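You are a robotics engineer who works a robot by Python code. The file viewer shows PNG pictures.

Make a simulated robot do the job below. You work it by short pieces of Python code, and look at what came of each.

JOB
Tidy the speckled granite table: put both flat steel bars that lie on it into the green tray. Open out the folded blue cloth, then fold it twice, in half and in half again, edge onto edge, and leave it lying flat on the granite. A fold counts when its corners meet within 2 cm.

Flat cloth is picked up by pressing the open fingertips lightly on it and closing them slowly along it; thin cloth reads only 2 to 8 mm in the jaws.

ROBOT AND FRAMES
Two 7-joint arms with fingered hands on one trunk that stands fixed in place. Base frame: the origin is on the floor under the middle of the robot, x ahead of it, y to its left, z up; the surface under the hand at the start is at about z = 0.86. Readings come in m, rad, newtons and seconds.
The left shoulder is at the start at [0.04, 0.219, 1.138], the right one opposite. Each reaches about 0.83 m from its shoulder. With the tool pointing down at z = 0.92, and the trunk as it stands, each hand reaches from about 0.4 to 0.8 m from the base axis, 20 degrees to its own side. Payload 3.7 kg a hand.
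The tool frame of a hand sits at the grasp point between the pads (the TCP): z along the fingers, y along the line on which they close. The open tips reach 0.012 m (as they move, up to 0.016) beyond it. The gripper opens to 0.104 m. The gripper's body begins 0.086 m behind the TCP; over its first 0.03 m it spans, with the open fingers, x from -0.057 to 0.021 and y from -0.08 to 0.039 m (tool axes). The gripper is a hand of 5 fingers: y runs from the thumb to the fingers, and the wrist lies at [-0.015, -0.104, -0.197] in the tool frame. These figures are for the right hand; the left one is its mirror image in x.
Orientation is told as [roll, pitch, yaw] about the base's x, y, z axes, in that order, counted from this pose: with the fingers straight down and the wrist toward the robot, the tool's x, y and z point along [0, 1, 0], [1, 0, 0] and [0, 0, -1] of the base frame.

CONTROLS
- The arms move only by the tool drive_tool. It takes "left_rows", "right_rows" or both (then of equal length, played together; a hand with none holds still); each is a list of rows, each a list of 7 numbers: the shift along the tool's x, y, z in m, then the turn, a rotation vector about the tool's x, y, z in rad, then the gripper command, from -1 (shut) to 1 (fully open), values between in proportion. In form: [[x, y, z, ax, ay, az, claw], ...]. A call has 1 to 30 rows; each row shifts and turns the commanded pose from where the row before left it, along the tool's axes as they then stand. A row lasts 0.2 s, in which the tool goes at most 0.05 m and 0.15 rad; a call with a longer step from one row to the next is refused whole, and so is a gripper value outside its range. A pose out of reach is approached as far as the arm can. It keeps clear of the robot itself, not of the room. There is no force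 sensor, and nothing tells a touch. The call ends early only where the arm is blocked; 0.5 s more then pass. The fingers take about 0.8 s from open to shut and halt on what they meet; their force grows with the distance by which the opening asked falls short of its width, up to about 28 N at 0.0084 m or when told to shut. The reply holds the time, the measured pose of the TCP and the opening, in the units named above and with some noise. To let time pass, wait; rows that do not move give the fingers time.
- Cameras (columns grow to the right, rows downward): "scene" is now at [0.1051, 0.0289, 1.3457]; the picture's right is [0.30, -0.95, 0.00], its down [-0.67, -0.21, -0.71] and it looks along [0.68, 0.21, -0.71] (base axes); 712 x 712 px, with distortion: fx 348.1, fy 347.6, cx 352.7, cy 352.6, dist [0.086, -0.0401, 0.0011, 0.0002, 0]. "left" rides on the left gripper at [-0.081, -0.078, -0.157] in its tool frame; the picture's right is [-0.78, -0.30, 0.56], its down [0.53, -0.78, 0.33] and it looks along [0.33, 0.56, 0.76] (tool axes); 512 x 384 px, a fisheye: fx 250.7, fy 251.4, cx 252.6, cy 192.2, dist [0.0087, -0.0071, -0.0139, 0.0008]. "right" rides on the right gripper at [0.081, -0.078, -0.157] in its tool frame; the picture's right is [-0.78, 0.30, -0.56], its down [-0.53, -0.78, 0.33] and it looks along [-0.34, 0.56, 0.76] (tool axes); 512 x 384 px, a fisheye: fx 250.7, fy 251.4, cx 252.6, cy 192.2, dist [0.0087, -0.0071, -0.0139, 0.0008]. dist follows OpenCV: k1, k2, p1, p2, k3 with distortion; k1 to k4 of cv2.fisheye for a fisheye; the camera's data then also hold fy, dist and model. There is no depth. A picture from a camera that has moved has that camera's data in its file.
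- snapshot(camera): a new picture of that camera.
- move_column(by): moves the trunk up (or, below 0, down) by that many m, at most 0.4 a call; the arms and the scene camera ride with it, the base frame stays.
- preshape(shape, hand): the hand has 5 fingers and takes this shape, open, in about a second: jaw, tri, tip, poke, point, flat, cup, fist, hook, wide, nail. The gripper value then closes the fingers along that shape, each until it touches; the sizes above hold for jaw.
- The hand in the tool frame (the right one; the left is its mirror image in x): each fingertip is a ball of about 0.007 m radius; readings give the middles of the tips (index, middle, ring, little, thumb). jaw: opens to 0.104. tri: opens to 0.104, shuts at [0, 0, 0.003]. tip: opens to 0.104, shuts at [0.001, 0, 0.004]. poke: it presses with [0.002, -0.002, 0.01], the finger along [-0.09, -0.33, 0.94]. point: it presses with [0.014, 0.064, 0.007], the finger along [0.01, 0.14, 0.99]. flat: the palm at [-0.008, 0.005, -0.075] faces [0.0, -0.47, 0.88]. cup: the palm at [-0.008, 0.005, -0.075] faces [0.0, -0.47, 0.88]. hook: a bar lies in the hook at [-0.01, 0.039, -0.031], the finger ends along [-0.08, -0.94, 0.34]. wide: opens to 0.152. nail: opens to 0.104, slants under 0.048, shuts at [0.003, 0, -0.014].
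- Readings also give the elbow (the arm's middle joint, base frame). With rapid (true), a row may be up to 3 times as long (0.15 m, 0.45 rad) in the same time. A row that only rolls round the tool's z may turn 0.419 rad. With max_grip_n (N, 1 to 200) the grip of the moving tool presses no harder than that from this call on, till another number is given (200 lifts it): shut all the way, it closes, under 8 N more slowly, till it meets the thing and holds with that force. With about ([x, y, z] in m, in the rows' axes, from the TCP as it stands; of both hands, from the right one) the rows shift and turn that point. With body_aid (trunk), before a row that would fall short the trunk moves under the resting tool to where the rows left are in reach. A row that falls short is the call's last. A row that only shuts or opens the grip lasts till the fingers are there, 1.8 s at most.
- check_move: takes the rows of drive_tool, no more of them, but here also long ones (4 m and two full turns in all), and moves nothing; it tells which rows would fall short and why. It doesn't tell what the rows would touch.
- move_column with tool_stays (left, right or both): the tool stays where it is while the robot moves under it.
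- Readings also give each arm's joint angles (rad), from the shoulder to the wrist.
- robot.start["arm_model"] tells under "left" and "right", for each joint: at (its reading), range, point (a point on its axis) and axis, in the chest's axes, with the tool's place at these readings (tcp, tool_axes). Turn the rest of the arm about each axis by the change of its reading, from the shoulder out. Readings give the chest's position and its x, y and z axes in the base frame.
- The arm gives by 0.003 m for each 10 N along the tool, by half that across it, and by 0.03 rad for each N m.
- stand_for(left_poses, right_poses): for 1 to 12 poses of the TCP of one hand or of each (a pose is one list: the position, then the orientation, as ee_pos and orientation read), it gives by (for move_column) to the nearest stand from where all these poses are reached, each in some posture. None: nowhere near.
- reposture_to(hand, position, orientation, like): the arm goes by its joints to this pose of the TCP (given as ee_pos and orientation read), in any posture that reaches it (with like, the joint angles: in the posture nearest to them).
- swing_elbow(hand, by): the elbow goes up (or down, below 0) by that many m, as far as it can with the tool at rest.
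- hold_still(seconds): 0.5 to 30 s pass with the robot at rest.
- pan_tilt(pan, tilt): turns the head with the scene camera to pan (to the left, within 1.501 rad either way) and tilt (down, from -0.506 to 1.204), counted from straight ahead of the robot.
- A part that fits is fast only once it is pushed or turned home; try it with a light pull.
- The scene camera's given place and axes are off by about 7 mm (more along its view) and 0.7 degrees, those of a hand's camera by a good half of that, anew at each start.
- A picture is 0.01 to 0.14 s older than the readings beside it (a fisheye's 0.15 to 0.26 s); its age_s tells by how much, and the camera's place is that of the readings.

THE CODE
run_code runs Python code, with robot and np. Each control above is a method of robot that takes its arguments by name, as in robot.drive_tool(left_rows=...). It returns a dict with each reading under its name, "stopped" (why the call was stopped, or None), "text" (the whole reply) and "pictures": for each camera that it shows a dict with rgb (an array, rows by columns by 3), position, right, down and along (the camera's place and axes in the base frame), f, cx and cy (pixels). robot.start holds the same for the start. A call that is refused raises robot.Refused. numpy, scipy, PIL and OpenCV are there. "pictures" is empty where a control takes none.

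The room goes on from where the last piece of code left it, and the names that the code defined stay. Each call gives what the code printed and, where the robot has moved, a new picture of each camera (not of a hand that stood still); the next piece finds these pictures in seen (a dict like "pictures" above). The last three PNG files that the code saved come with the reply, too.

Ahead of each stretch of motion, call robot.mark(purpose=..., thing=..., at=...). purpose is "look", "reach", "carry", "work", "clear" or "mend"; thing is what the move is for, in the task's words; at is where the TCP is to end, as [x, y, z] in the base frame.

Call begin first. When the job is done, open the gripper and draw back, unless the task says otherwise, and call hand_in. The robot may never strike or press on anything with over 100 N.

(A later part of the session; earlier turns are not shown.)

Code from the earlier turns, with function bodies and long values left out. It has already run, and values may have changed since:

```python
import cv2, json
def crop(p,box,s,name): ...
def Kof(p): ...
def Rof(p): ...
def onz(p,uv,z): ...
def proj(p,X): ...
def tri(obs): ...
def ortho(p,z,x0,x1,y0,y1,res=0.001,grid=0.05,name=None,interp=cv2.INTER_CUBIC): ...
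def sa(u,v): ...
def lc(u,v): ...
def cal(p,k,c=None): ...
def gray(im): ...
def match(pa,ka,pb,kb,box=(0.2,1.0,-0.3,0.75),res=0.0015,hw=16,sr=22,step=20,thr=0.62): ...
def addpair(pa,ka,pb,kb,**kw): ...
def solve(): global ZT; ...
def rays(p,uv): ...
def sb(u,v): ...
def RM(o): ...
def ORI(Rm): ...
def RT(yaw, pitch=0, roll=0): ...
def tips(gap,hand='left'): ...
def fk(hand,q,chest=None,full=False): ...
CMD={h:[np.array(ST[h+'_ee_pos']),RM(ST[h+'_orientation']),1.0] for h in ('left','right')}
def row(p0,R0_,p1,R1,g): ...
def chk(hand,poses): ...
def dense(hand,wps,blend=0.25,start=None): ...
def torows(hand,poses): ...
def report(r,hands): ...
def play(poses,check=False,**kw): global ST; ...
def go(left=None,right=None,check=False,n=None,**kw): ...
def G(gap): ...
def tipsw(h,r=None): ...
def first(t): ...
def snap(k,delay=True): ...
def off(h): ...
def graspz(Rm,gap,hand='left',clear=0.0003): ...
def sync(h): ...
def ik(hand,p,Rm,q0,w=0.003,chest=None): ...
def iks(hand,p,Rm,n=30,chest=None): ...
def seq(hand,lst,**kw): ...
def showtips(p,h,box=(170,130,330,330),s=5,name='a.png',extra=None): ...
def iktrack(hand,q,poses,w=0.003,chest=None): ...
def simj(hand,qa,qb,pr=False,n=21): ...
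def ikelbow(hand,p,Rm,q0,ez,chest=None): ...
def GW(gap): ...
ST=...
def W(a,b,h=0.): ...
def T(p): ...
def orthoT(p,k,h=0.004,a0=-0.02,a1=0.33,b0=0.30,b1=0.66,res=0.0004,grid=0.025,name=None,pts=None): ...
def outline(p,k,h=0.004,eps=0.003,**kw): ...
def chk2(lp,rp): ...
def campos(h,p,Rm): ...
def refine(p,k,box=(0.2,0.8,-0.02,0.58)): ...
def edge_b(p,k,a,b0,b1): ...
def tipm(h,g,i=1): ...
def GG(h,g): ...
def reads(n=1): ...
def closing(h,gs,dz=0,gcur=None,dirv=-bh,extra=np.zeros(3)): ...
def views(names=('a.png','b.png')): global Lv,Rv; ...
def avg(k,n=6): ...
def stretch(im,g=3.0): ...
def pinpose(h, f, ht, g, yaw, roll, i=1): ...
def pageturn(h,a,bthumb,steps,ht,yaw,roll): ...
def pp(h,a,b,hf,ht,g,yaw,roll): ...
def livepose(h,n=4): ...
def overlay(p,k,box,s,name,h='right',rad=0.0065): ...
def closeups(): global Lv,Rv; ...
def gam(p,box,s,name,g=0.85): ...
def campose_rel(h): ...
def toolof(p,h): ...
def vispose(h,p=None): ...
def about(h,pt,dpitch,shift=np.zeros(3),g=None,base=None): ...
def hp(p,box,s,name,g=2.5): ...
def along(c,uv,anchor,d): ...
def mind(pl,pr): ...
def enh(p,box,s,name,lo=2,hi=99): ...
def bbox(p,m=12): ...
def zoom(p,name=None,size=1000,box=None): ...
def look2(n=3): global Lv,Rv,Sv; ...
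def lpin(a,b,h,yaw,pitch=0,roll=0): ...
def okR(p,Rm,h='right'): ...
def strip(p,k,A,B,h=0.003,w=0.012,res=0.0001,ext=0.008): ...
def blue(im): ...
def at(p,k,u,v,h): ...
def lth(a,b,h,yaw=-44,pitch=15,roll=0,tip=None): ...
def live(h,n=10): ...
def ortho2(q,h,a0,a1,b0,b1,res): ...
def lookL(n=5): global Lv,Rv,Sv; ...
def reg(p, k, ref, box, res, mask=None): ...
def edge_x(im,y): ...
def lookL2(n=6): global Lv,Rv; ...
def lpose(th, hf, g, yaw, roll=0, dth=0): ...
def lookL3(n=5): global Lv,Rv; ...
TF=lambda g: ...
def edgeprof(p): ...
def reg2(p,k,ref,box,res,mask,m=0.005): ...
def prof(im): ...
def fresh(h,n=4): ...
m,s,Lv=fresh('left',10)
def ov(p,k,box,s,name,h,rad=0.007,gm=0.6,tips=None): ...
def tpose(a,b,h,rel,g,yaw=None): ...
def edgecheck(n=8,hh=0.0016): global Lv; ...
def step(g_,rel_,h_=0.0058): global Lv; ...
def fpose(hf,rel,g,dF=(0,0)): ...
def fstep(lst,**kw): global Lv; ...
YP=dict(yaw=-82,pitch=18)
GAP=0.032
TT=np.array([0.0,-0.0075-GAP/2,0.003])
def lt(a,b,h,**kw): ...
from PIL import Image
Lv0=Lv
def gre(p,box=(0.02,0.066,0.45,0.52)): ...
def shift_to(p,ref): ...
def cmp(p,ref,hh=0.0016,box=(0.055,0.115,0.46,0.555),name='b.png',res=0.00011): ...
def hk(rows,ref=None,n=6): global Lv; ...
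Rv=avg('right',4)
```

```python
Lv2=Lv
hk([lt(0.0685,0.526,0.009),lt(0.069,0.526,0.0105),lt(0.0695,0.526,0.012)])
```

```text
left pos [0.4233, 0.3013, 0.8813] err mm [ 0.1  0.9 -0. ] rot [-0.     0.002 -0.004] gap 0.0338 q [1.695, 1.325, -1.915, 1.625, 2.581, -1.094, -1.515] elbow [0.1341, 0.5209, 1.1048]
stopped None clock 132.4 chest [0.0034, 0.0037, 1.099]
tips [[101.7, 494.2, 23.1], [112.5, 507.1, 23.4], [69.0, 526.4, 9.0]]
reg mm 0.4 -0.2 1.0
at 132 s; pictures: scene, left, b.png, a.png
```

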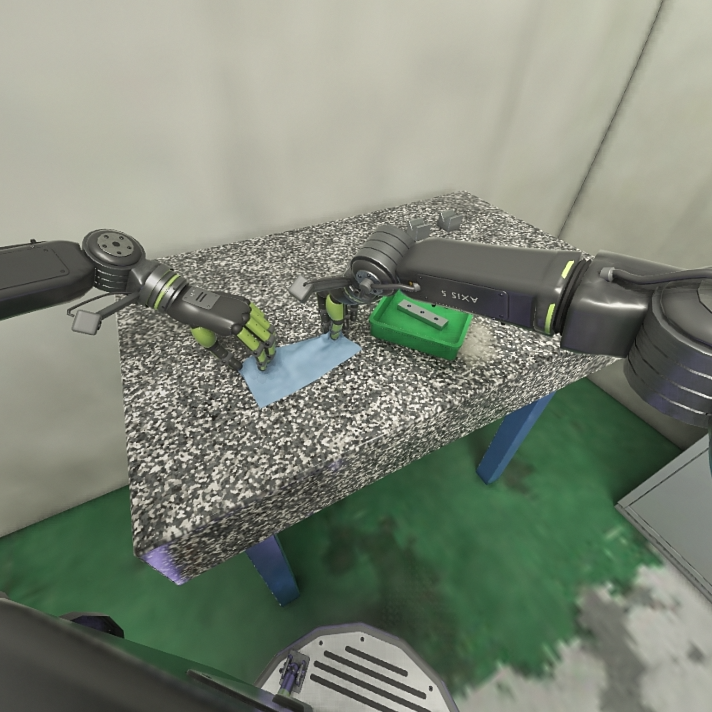

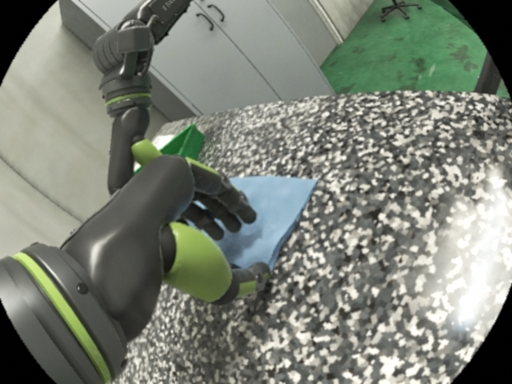

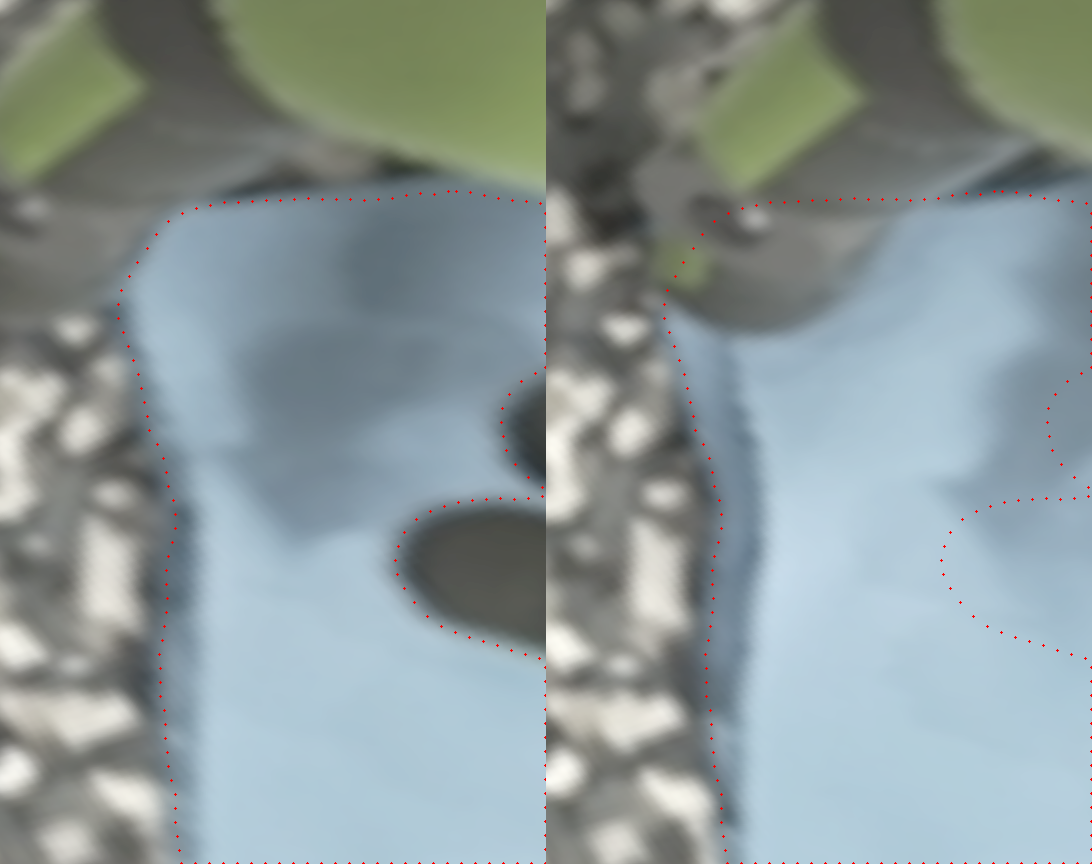

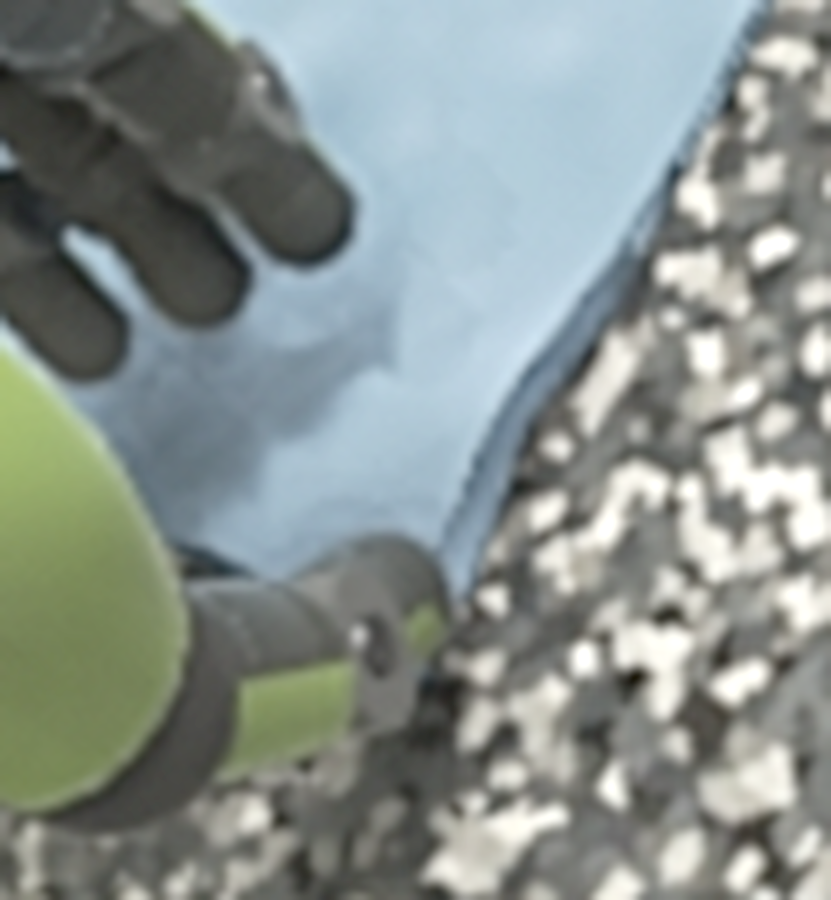

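```python
Lv3=Lv
hk([lt(0.0712,0.525,0.012),lt(0.0729,0.524,0.012)])
Sv=avg('scene',4); zoom(Sv,'c.png',900,(225,330,305,410));
```

```text
left pos [0.4241, 0.2974, 0.882] err mm [-0.1  0.8  0.7] rot [-0.     0.002 -0.004] gap 0.0333 q [1.693, 1.321, -1.913, 1.63, 2.58, -1.086, -1.506] elbow [0.1392, 0.5227, 1.1069]
stopped None clock 133.3 chest [0.0034, 0.0037, 1.099]
tips [[105.1, 492.2, 25.0], [115.9, 505.1, 25.3], [72.4, 523.4, 11.0]]
reg mm -1.6 0.4 0.99
at 133 s; pictures: scene, left, b.png, a.png, c.png
```

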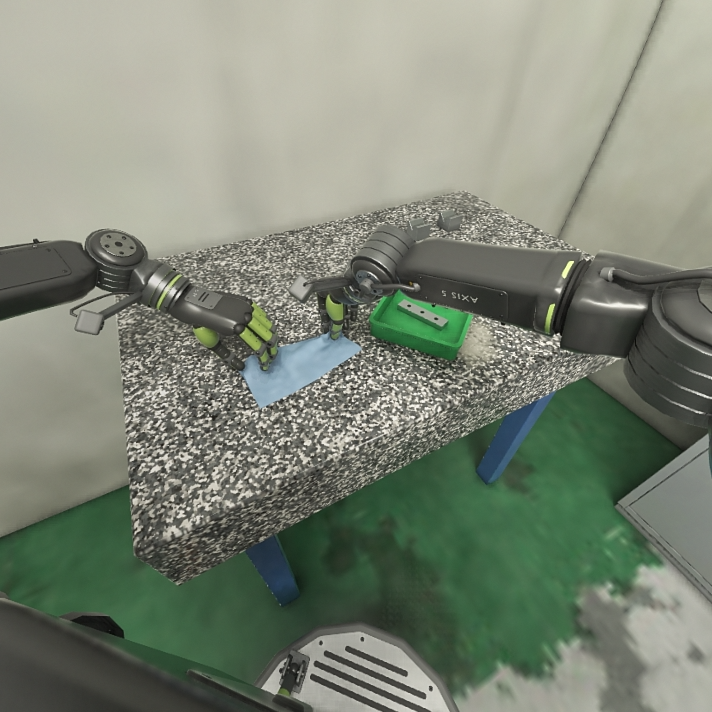

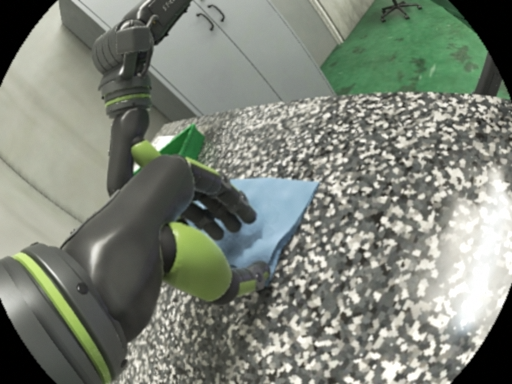

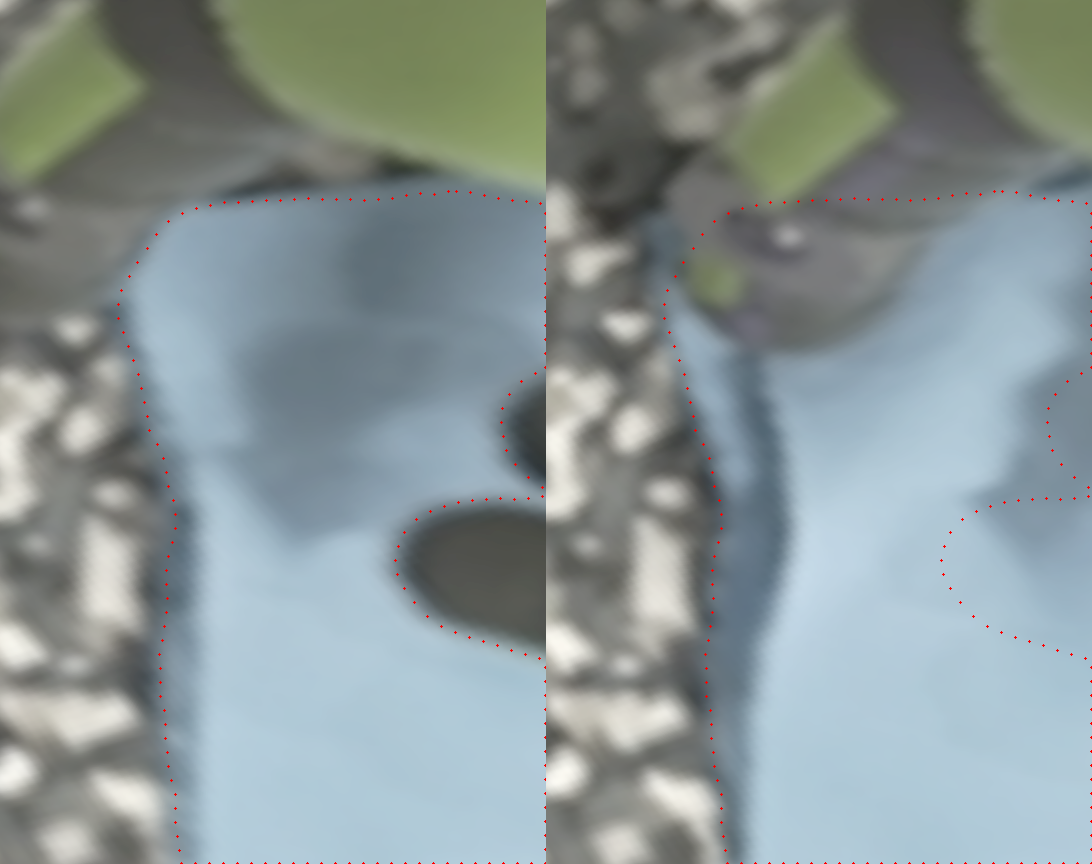

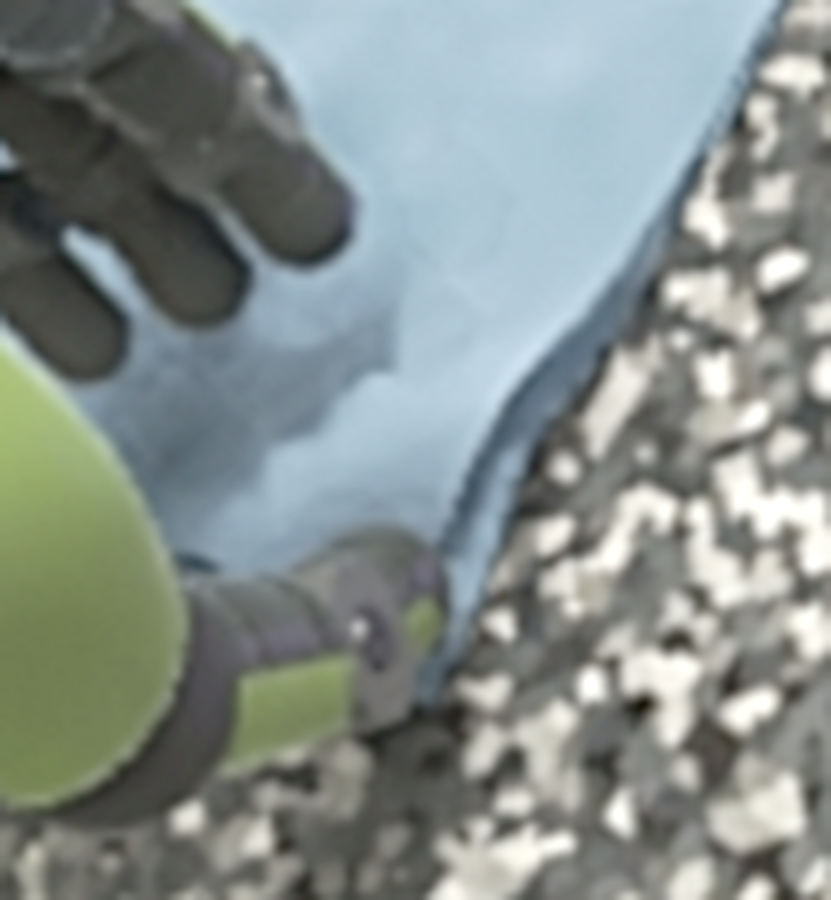

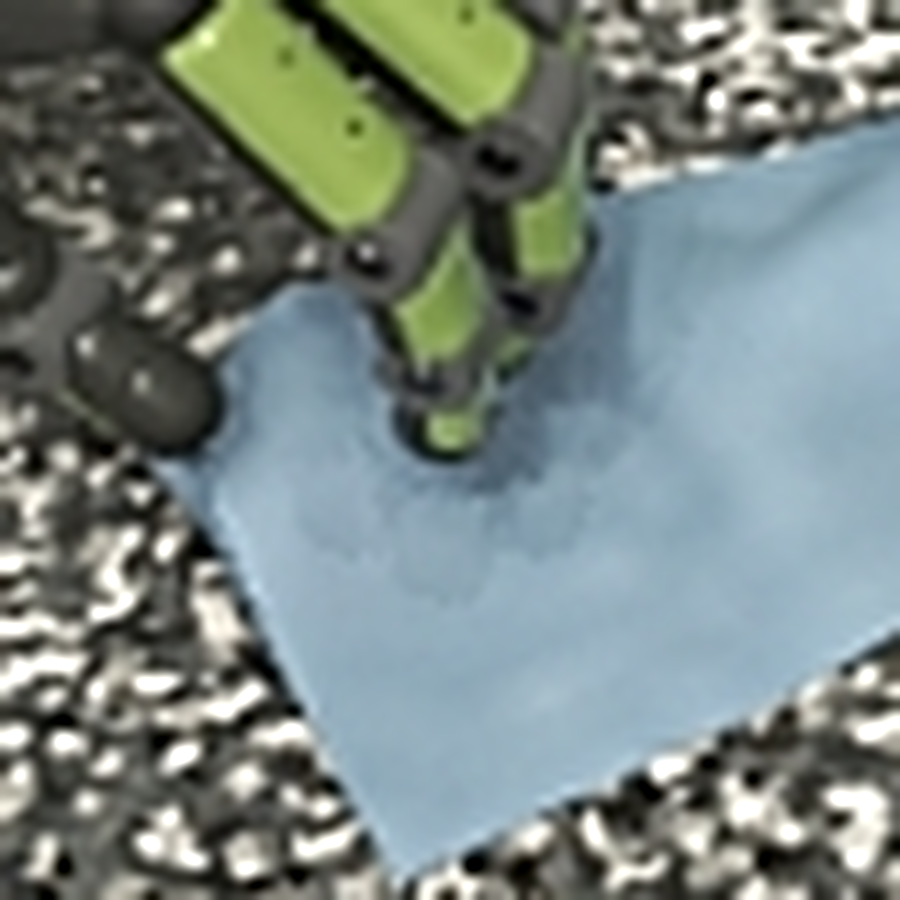

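```python
Lv4=Lv
hk([lt(0.0746,0.523,0.0119),lt(0.0763,0.522,0.0118),lt(0.078,0.521,0.0118)])
Sv=avg('scene',4); zoom(Sv,'c.png',900,(225,330,305,410));
```

```text
left pos [0.4248, 0.2917, 0.8821] err mm [-0.8  0.9  1. ] rot [-0.     0.002 -0.004] gap 0.0333 q [1.691, 1.314, -1.909, 1.641, 2.576, -1.072, -1.496] elbow [0.1393, 0.5214, 1.1066]
stopped None clock 134.4 chest [0.0033, 0.0038, 1.099]
tips [[108.6, 489.7, 25.2], [119.4, 502.6, 25.4], [75.9, 520.9, 11.2]]
reg mm -0.4 -0.6 0.99
at 134 s; pictures: scene, left, b.png, a.png, c.png
```

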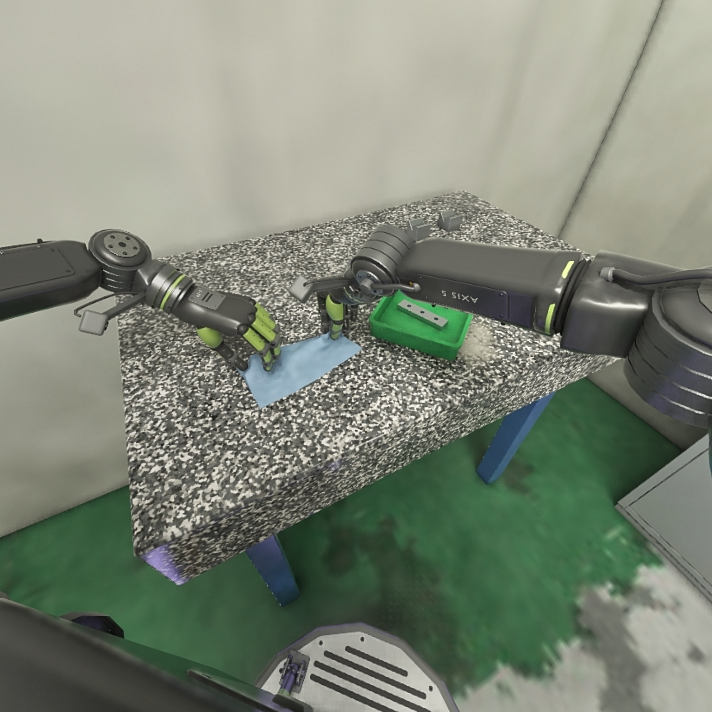

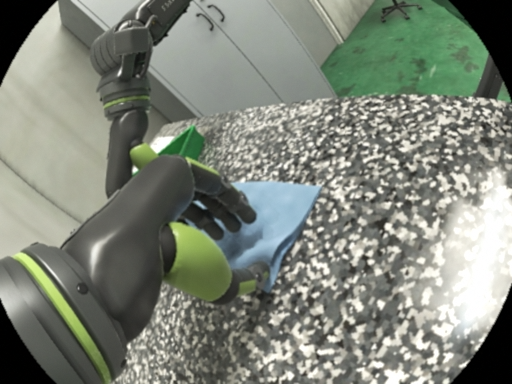

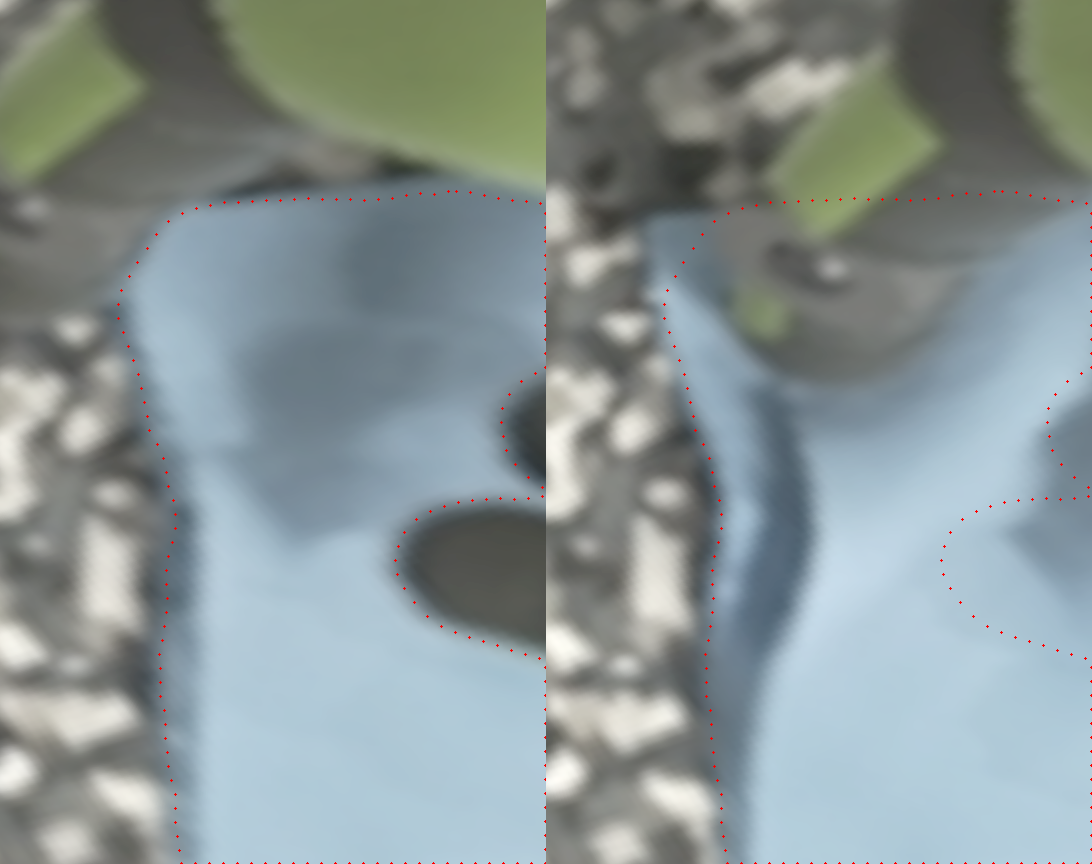

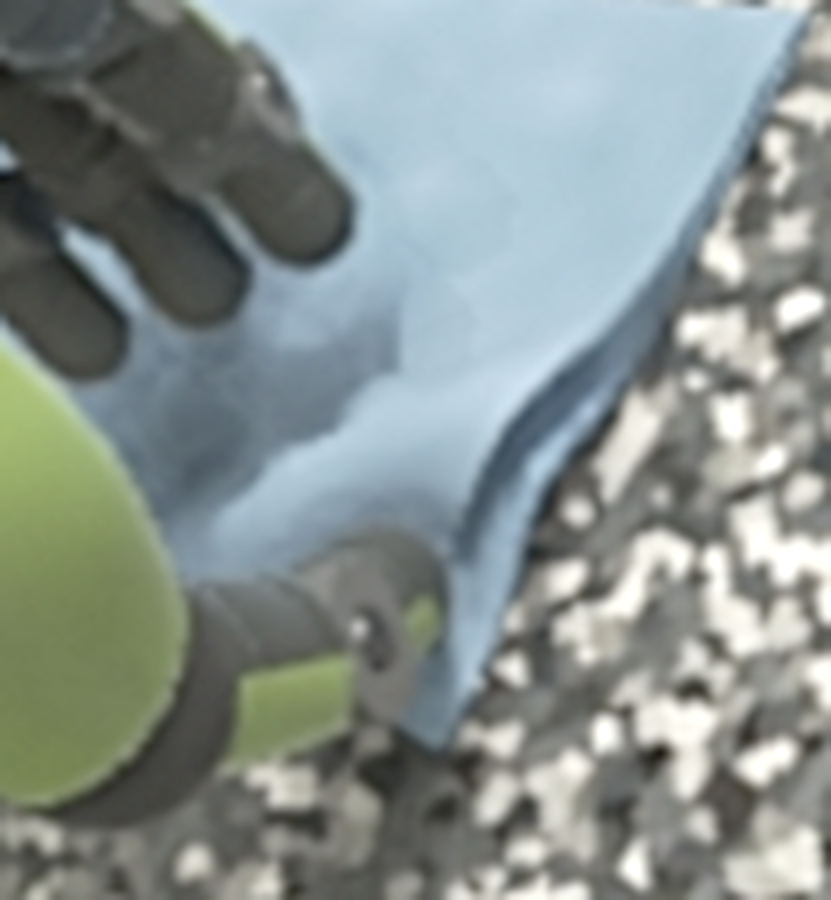

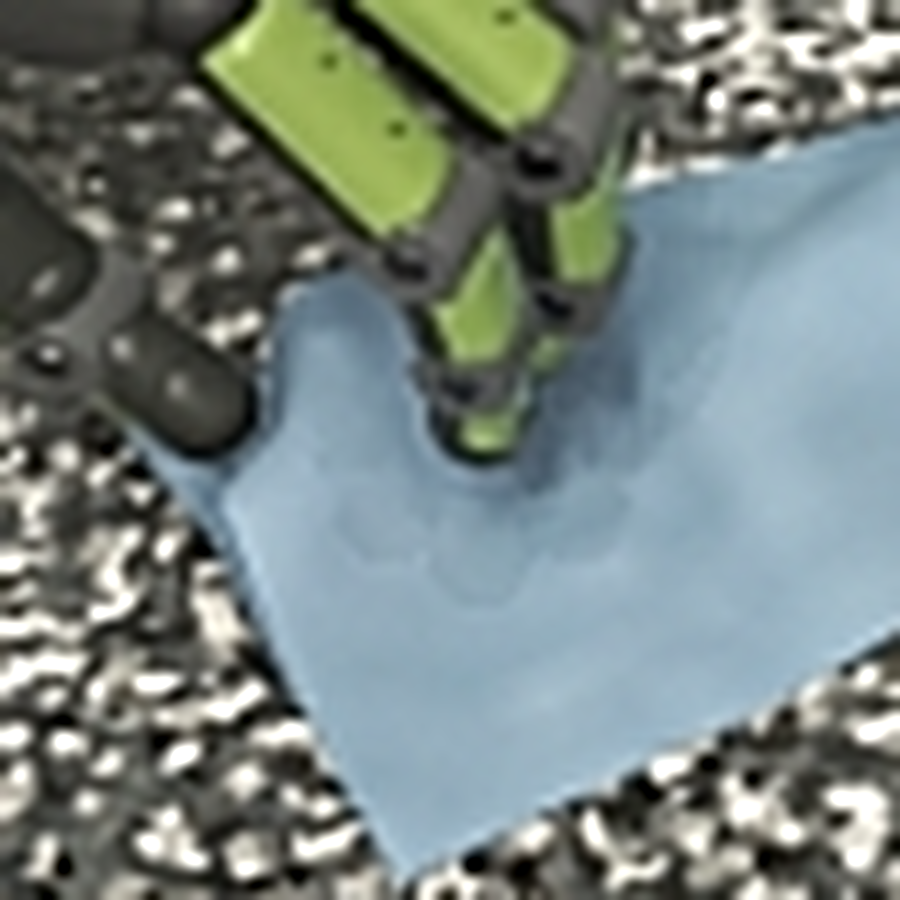

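```python
Lv5=Lv
hk([lt(0.0797,0.5196,0.0117),lt(0.0814,0.5182,0.0117),lt(0.0832,0.5167,0.0117)])
Sv=avg('scene',4); zoom(Sv,'c.png',900,(225,330,305,410));
```

```text
left pos [0.4261, 0.285, 0.8819] err mm [-0.2  0.9  0.9] rot [-0.     0.002 -0.004] gap 0.0333 q [1.688, 1.306, -1.906, 1.653, 2.573, -1.054, -1.485] elbow [0.141, 0.5204, 1.104]
stopped None clock 135.3 chest [0.0035, 0.0037, 1.099]
tips [[114.3, 484.2, 23.6], [125.1, 497.1, 23.9], [81.7, 515.4, 9.7]]
reg mm -0.4 1.6 0.99
at 135 s; pictures: scene, left, b.png, a.png, c.png
```

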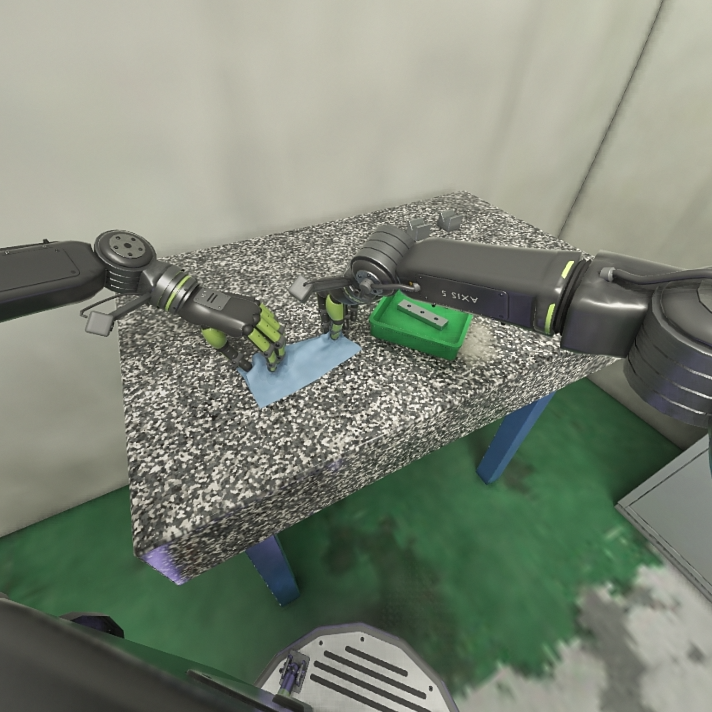

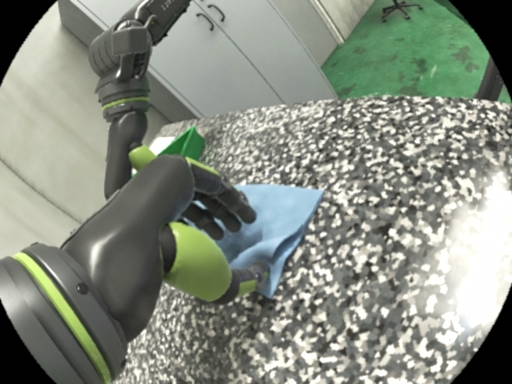

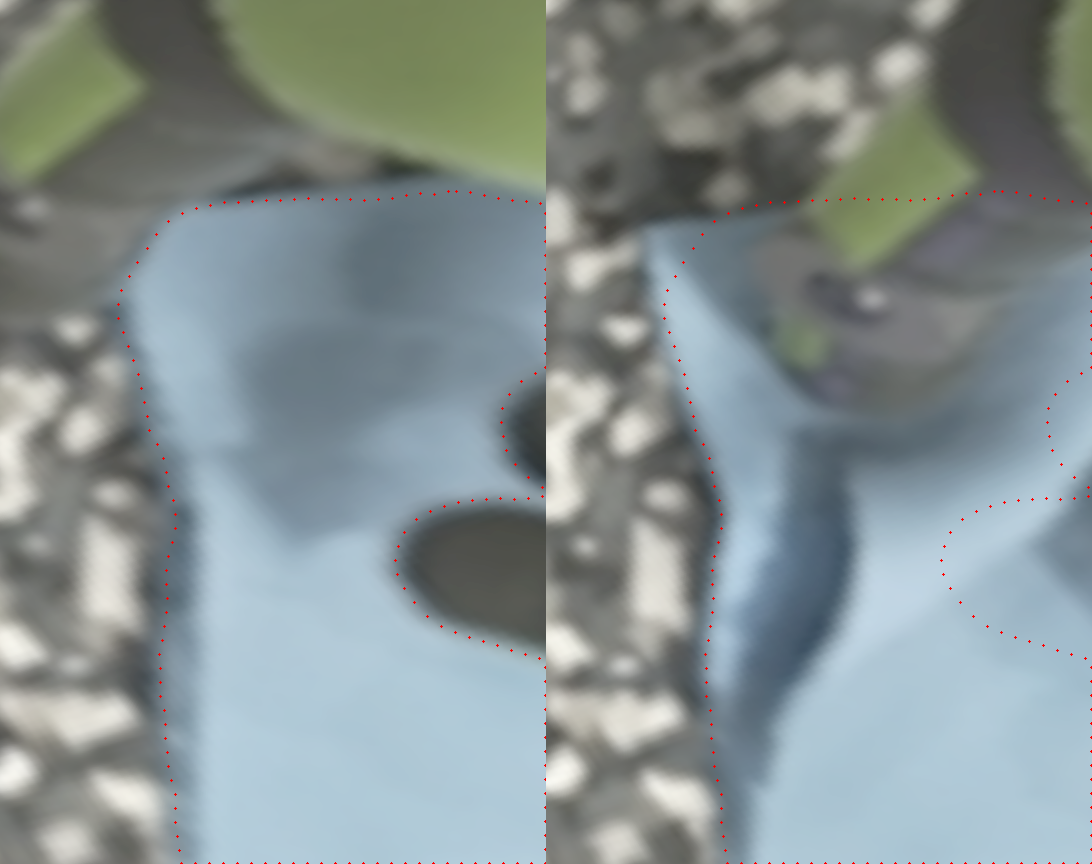

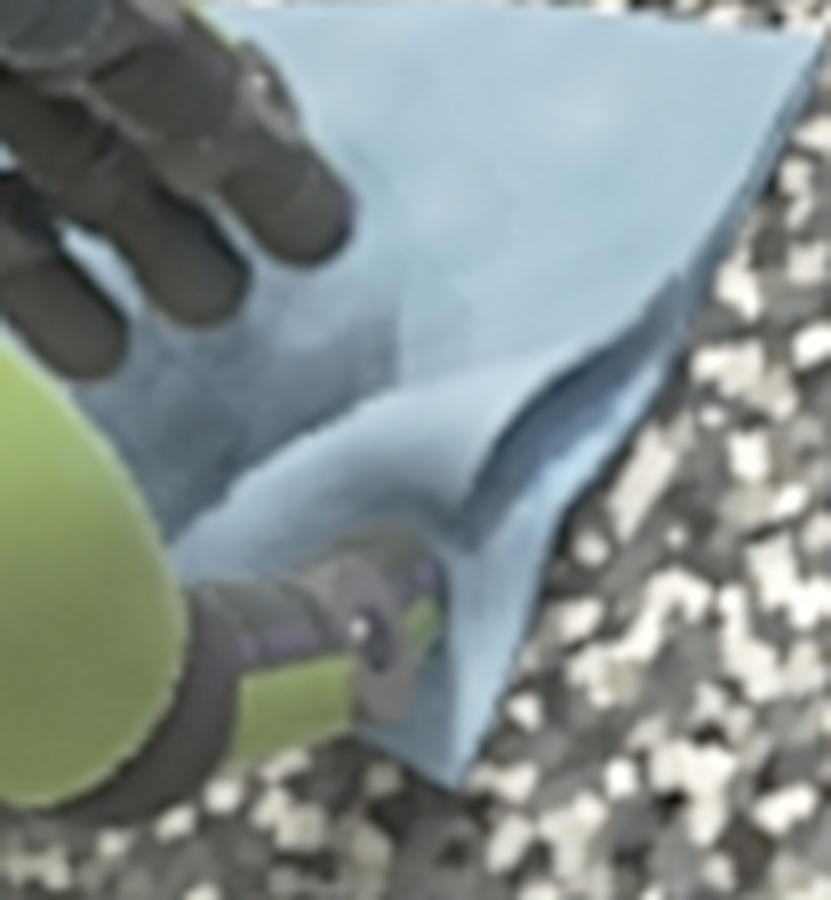

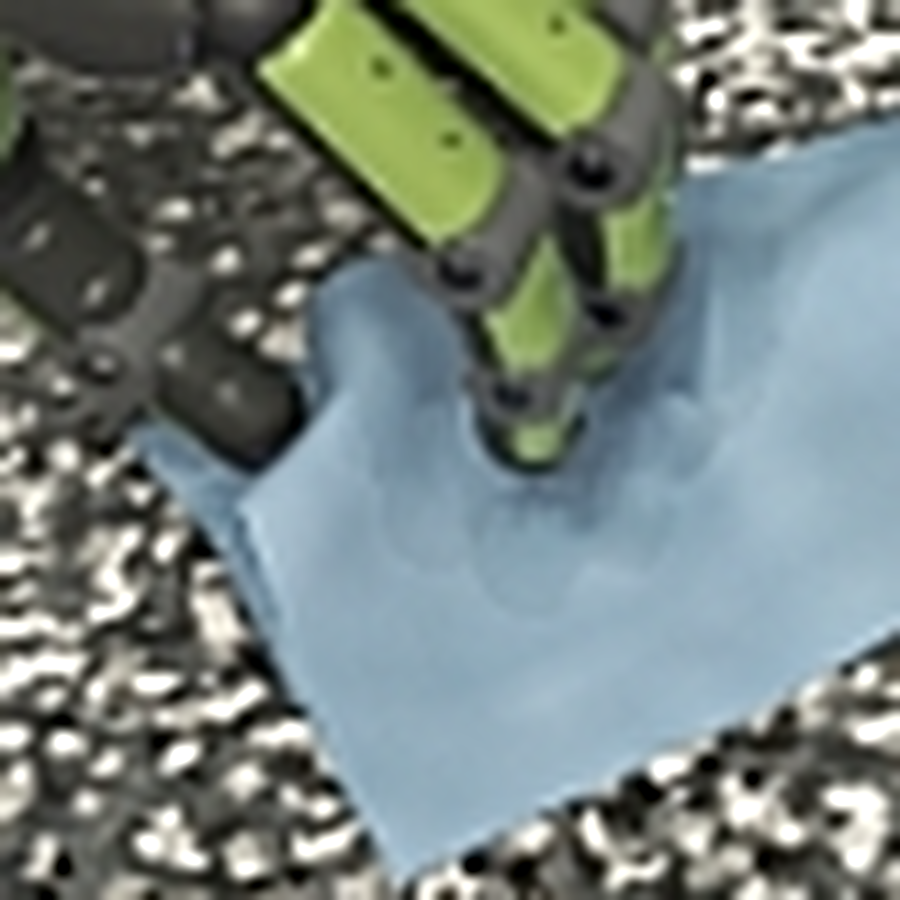

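```python
Lv6=Lv
print(TT,GAP,YP,np.round(ST['left_fingertips'],4))
Lc,Sc=cal(Lv,'left'),cal(Sv,'scene')
X,e=tri([(Lc,np.array([281.6,242.8])),(Sc,np.array([246.3,375.3]))]); print('crest',T(X),e)
X,e=tri([(Lc,np.array([205+455/6.923,185+792/6.923])),(Sc,np.array([225+130/11.25,330+432/11.25]))]); print('lower corner',T(X),e)
X,e=tri([(Lc,np.array([205+828/6.923,185+38/6.923])),(Sc,np.array([225+400/11.25,330+885/11.25]))]); print('NL',T(X),e)
```

```text
[ 0.     -0.0235  0.003 ] 0.032 {'yaw': -82, 'pitch': 18} [[-0.0055  0.023   0.0039]
 [ 0.0113  0.0238  0.0039]
 [ 0.0283  0.0233  0.    ]
 [ 0.0421  0.0251 -0.0123]
 [-0.0004 -0.024   0.0034]]
crest [0.0748 0.4907 0.0177] [array([-3.,  0.]), array([-0.5,  1.3])]
lower corner [0.0664 0.5294 0.0015] [array([-1.4,  0. ]), array([-0.2,  0.6])]
NL [0.0776 0.4336 0.0012] [array([-0.6,  0. ]), array([-0.2,  0.3])]
at 135 s; pictures: none, as the robot has not moved
```

```python
robot.mark(purpose='reach',thing='blue cloth: ridge of the upper layer',at=[float(v) for v in lt(0.0845,0.5157,0.0117,pitch=5)[0]])
rows=[lt(0.0832+0.0013*s,0.5167-0.001*s,0.0117,pitch=18-13*s) for s in (0.15,0.35,0.6,0.85,1.0)]
play({'left':rows},check=True)
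hk(rows)
Sv=avg('scene',4); zoom(Sv,'c.png',900,(225,330,305,410));
```

```text
5 rows: every row is in reach
left fingertips at the last pose, as now bent (base frame): [[0.424, 0.259, 0.875], [0.441, 0.26, 0.875], [0.457, 0.263, 0.879], [0.471, 0.265, 0.891], [0.423, 0.306, 0.872]]
left pos [0.4266, 0.2818, 0.8763] err mm [-0.1  1.   0.4] rot [ 0.004 -0.001 -0.005] gap 0.0333 q [1.784, 1.25, -1.939, 1.737, 2.293, -1.038, -1.215] elbow [0.1561, 0.5136, 1.1188]
stopped None clock 136.6 chest [0.0036, 0.0035, 1.099]
tips [[117.6, 483.9, 15.4], [128.4, 496.8, 15.5], [83.4, 516.3, 11.9]]
reg mm -0.8 -1.8 0.98
at 137 s; pictures: scene, left, b.png, a.png, c.png
```

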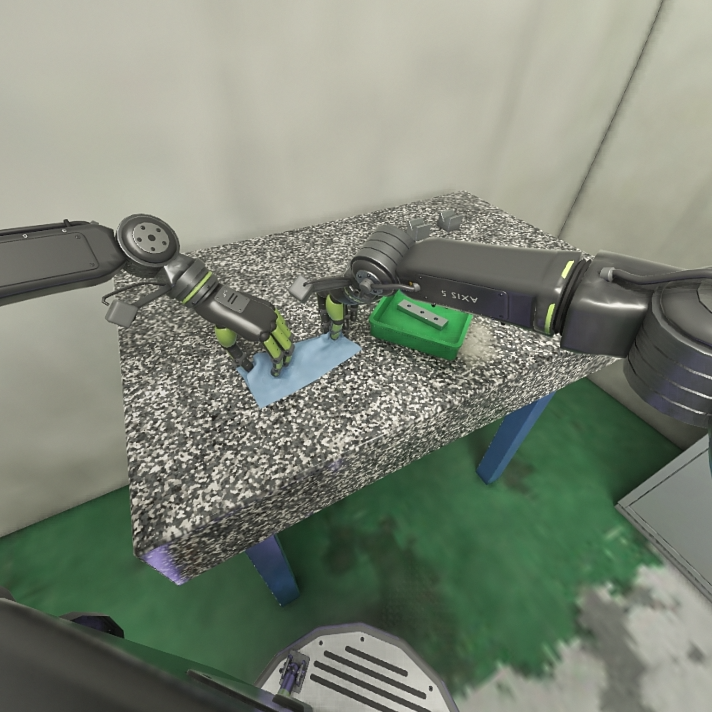

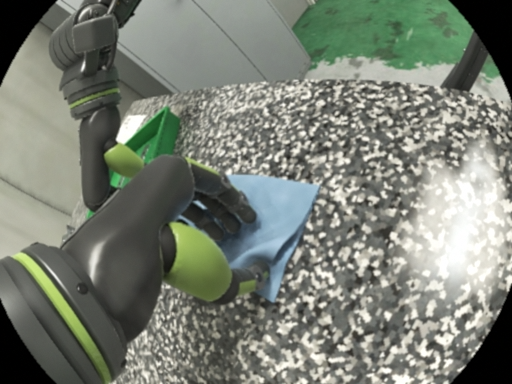

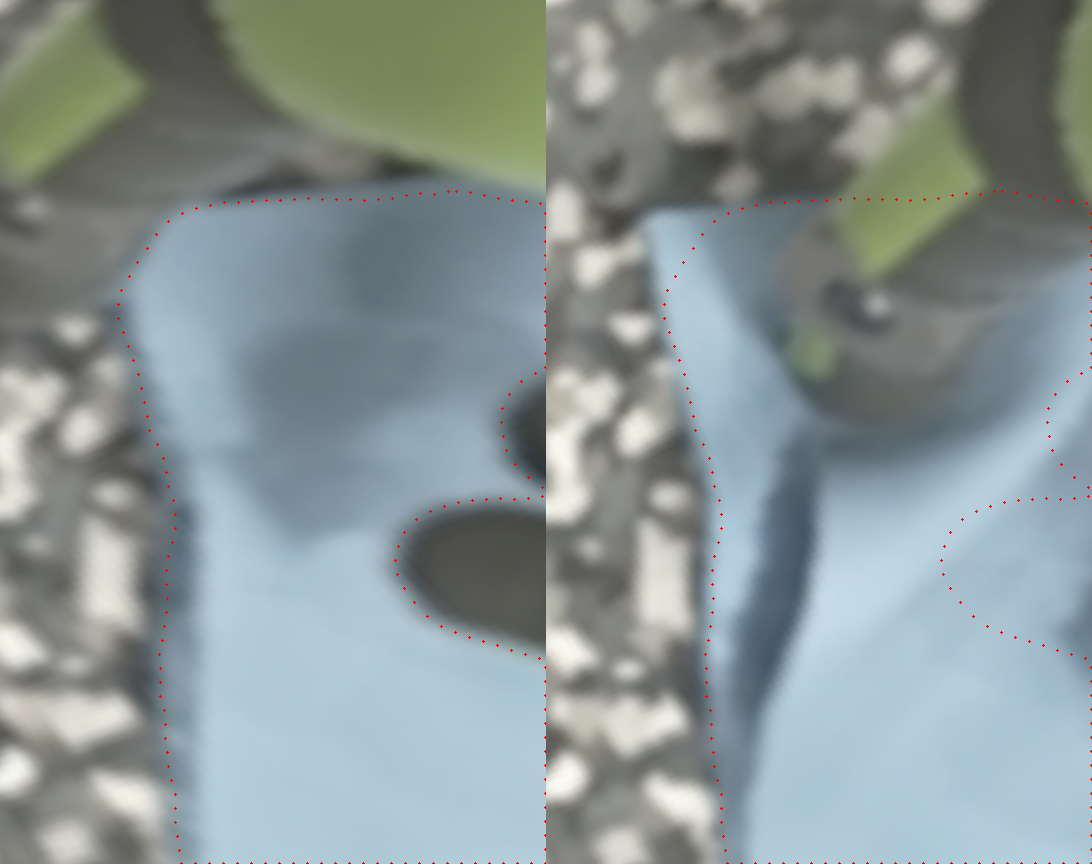

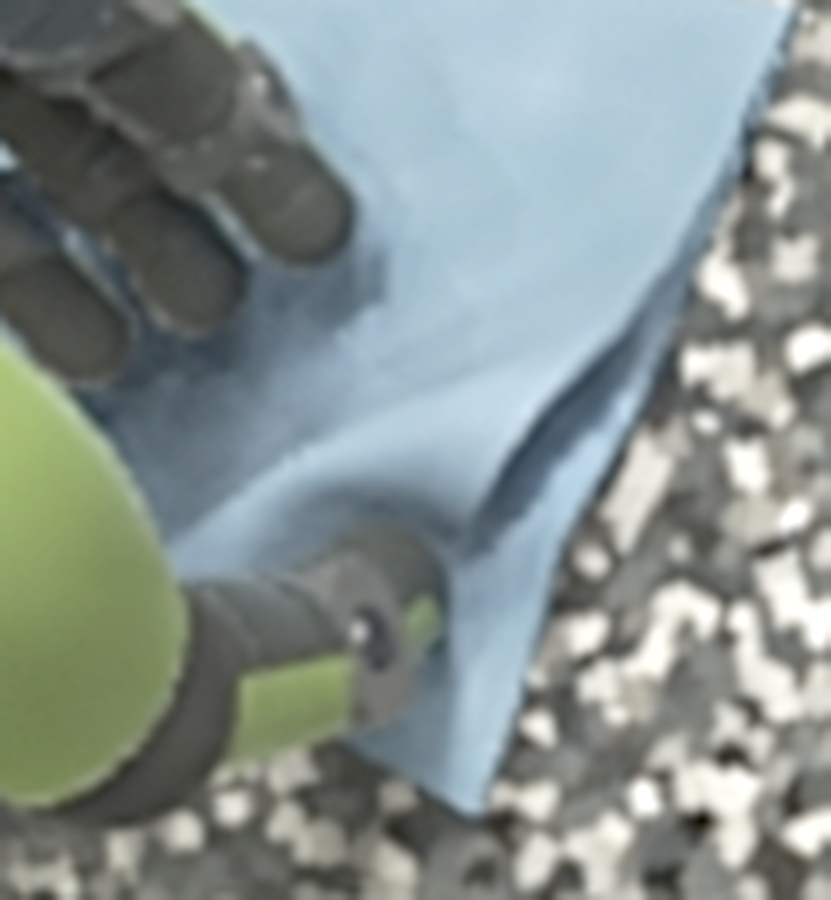

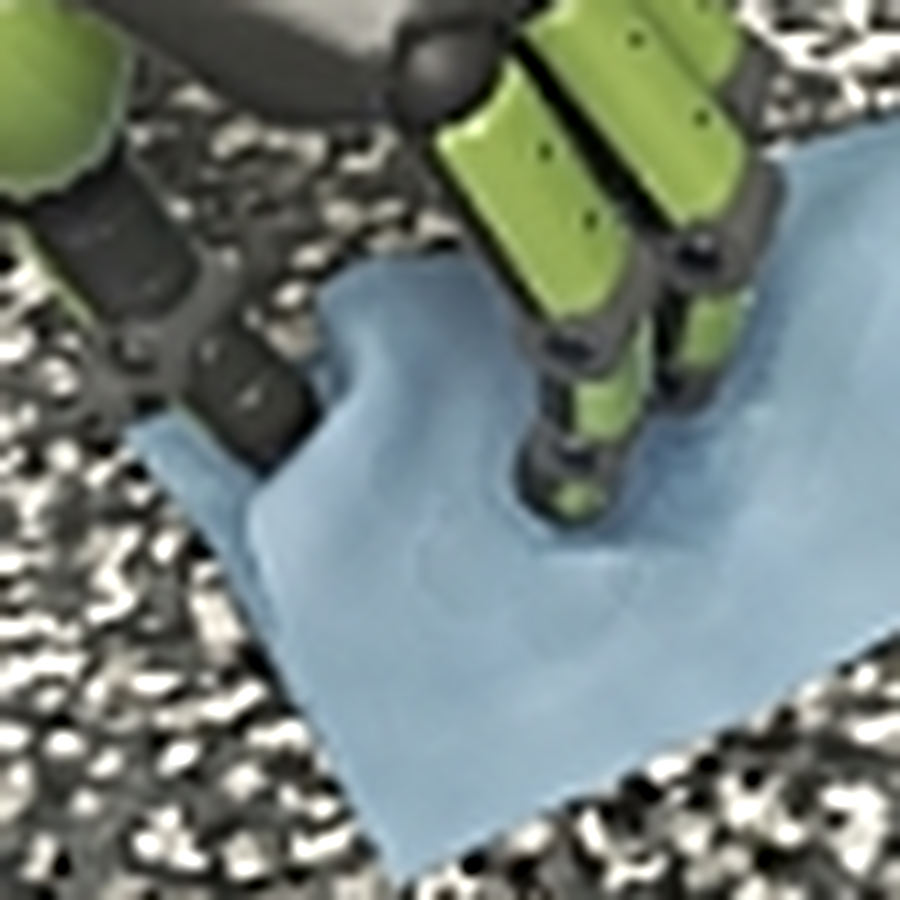

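```python
Lv7=Lv
p0,R0_,_=CMD['left']
robot.mark(purpose='reach',thing='blue cloth: pinch the upper layer',at=[float(v) for v in p0])
hk([(p0+np.array([0,0,-0.0002*(i+1)]),R0_,GW(g)) for i,g in enumerate((0.028,0.024,0.020,0.016))])
Sv=avg('scene',4); zoom(Sv,'c.png',900,(225,330,305,410));
```

```text
left pos [0.4251, 0.2826, 0.875] err mm [-1.6  1.8 -0.1] rot [ 0.005 -0.003 -0.003] gap 0.0157 q [1.78, 1.253, -1.939, 1.742, 2.292, -1.035, -1.215] elbow [0.1564, 0.5176, 1.1161]
stopped None clock 138.6 chest [0.0035, 0.0036, 1.099]
tips [[110.8, 487.1, 13.1], [120.8, 500.4, 14.0], [89.4, 510.2, 12.1]]
reg mm -0.6 -1.0 0.99
at 139 s; pictures: scene, left, b.png, a.png, c.png
```

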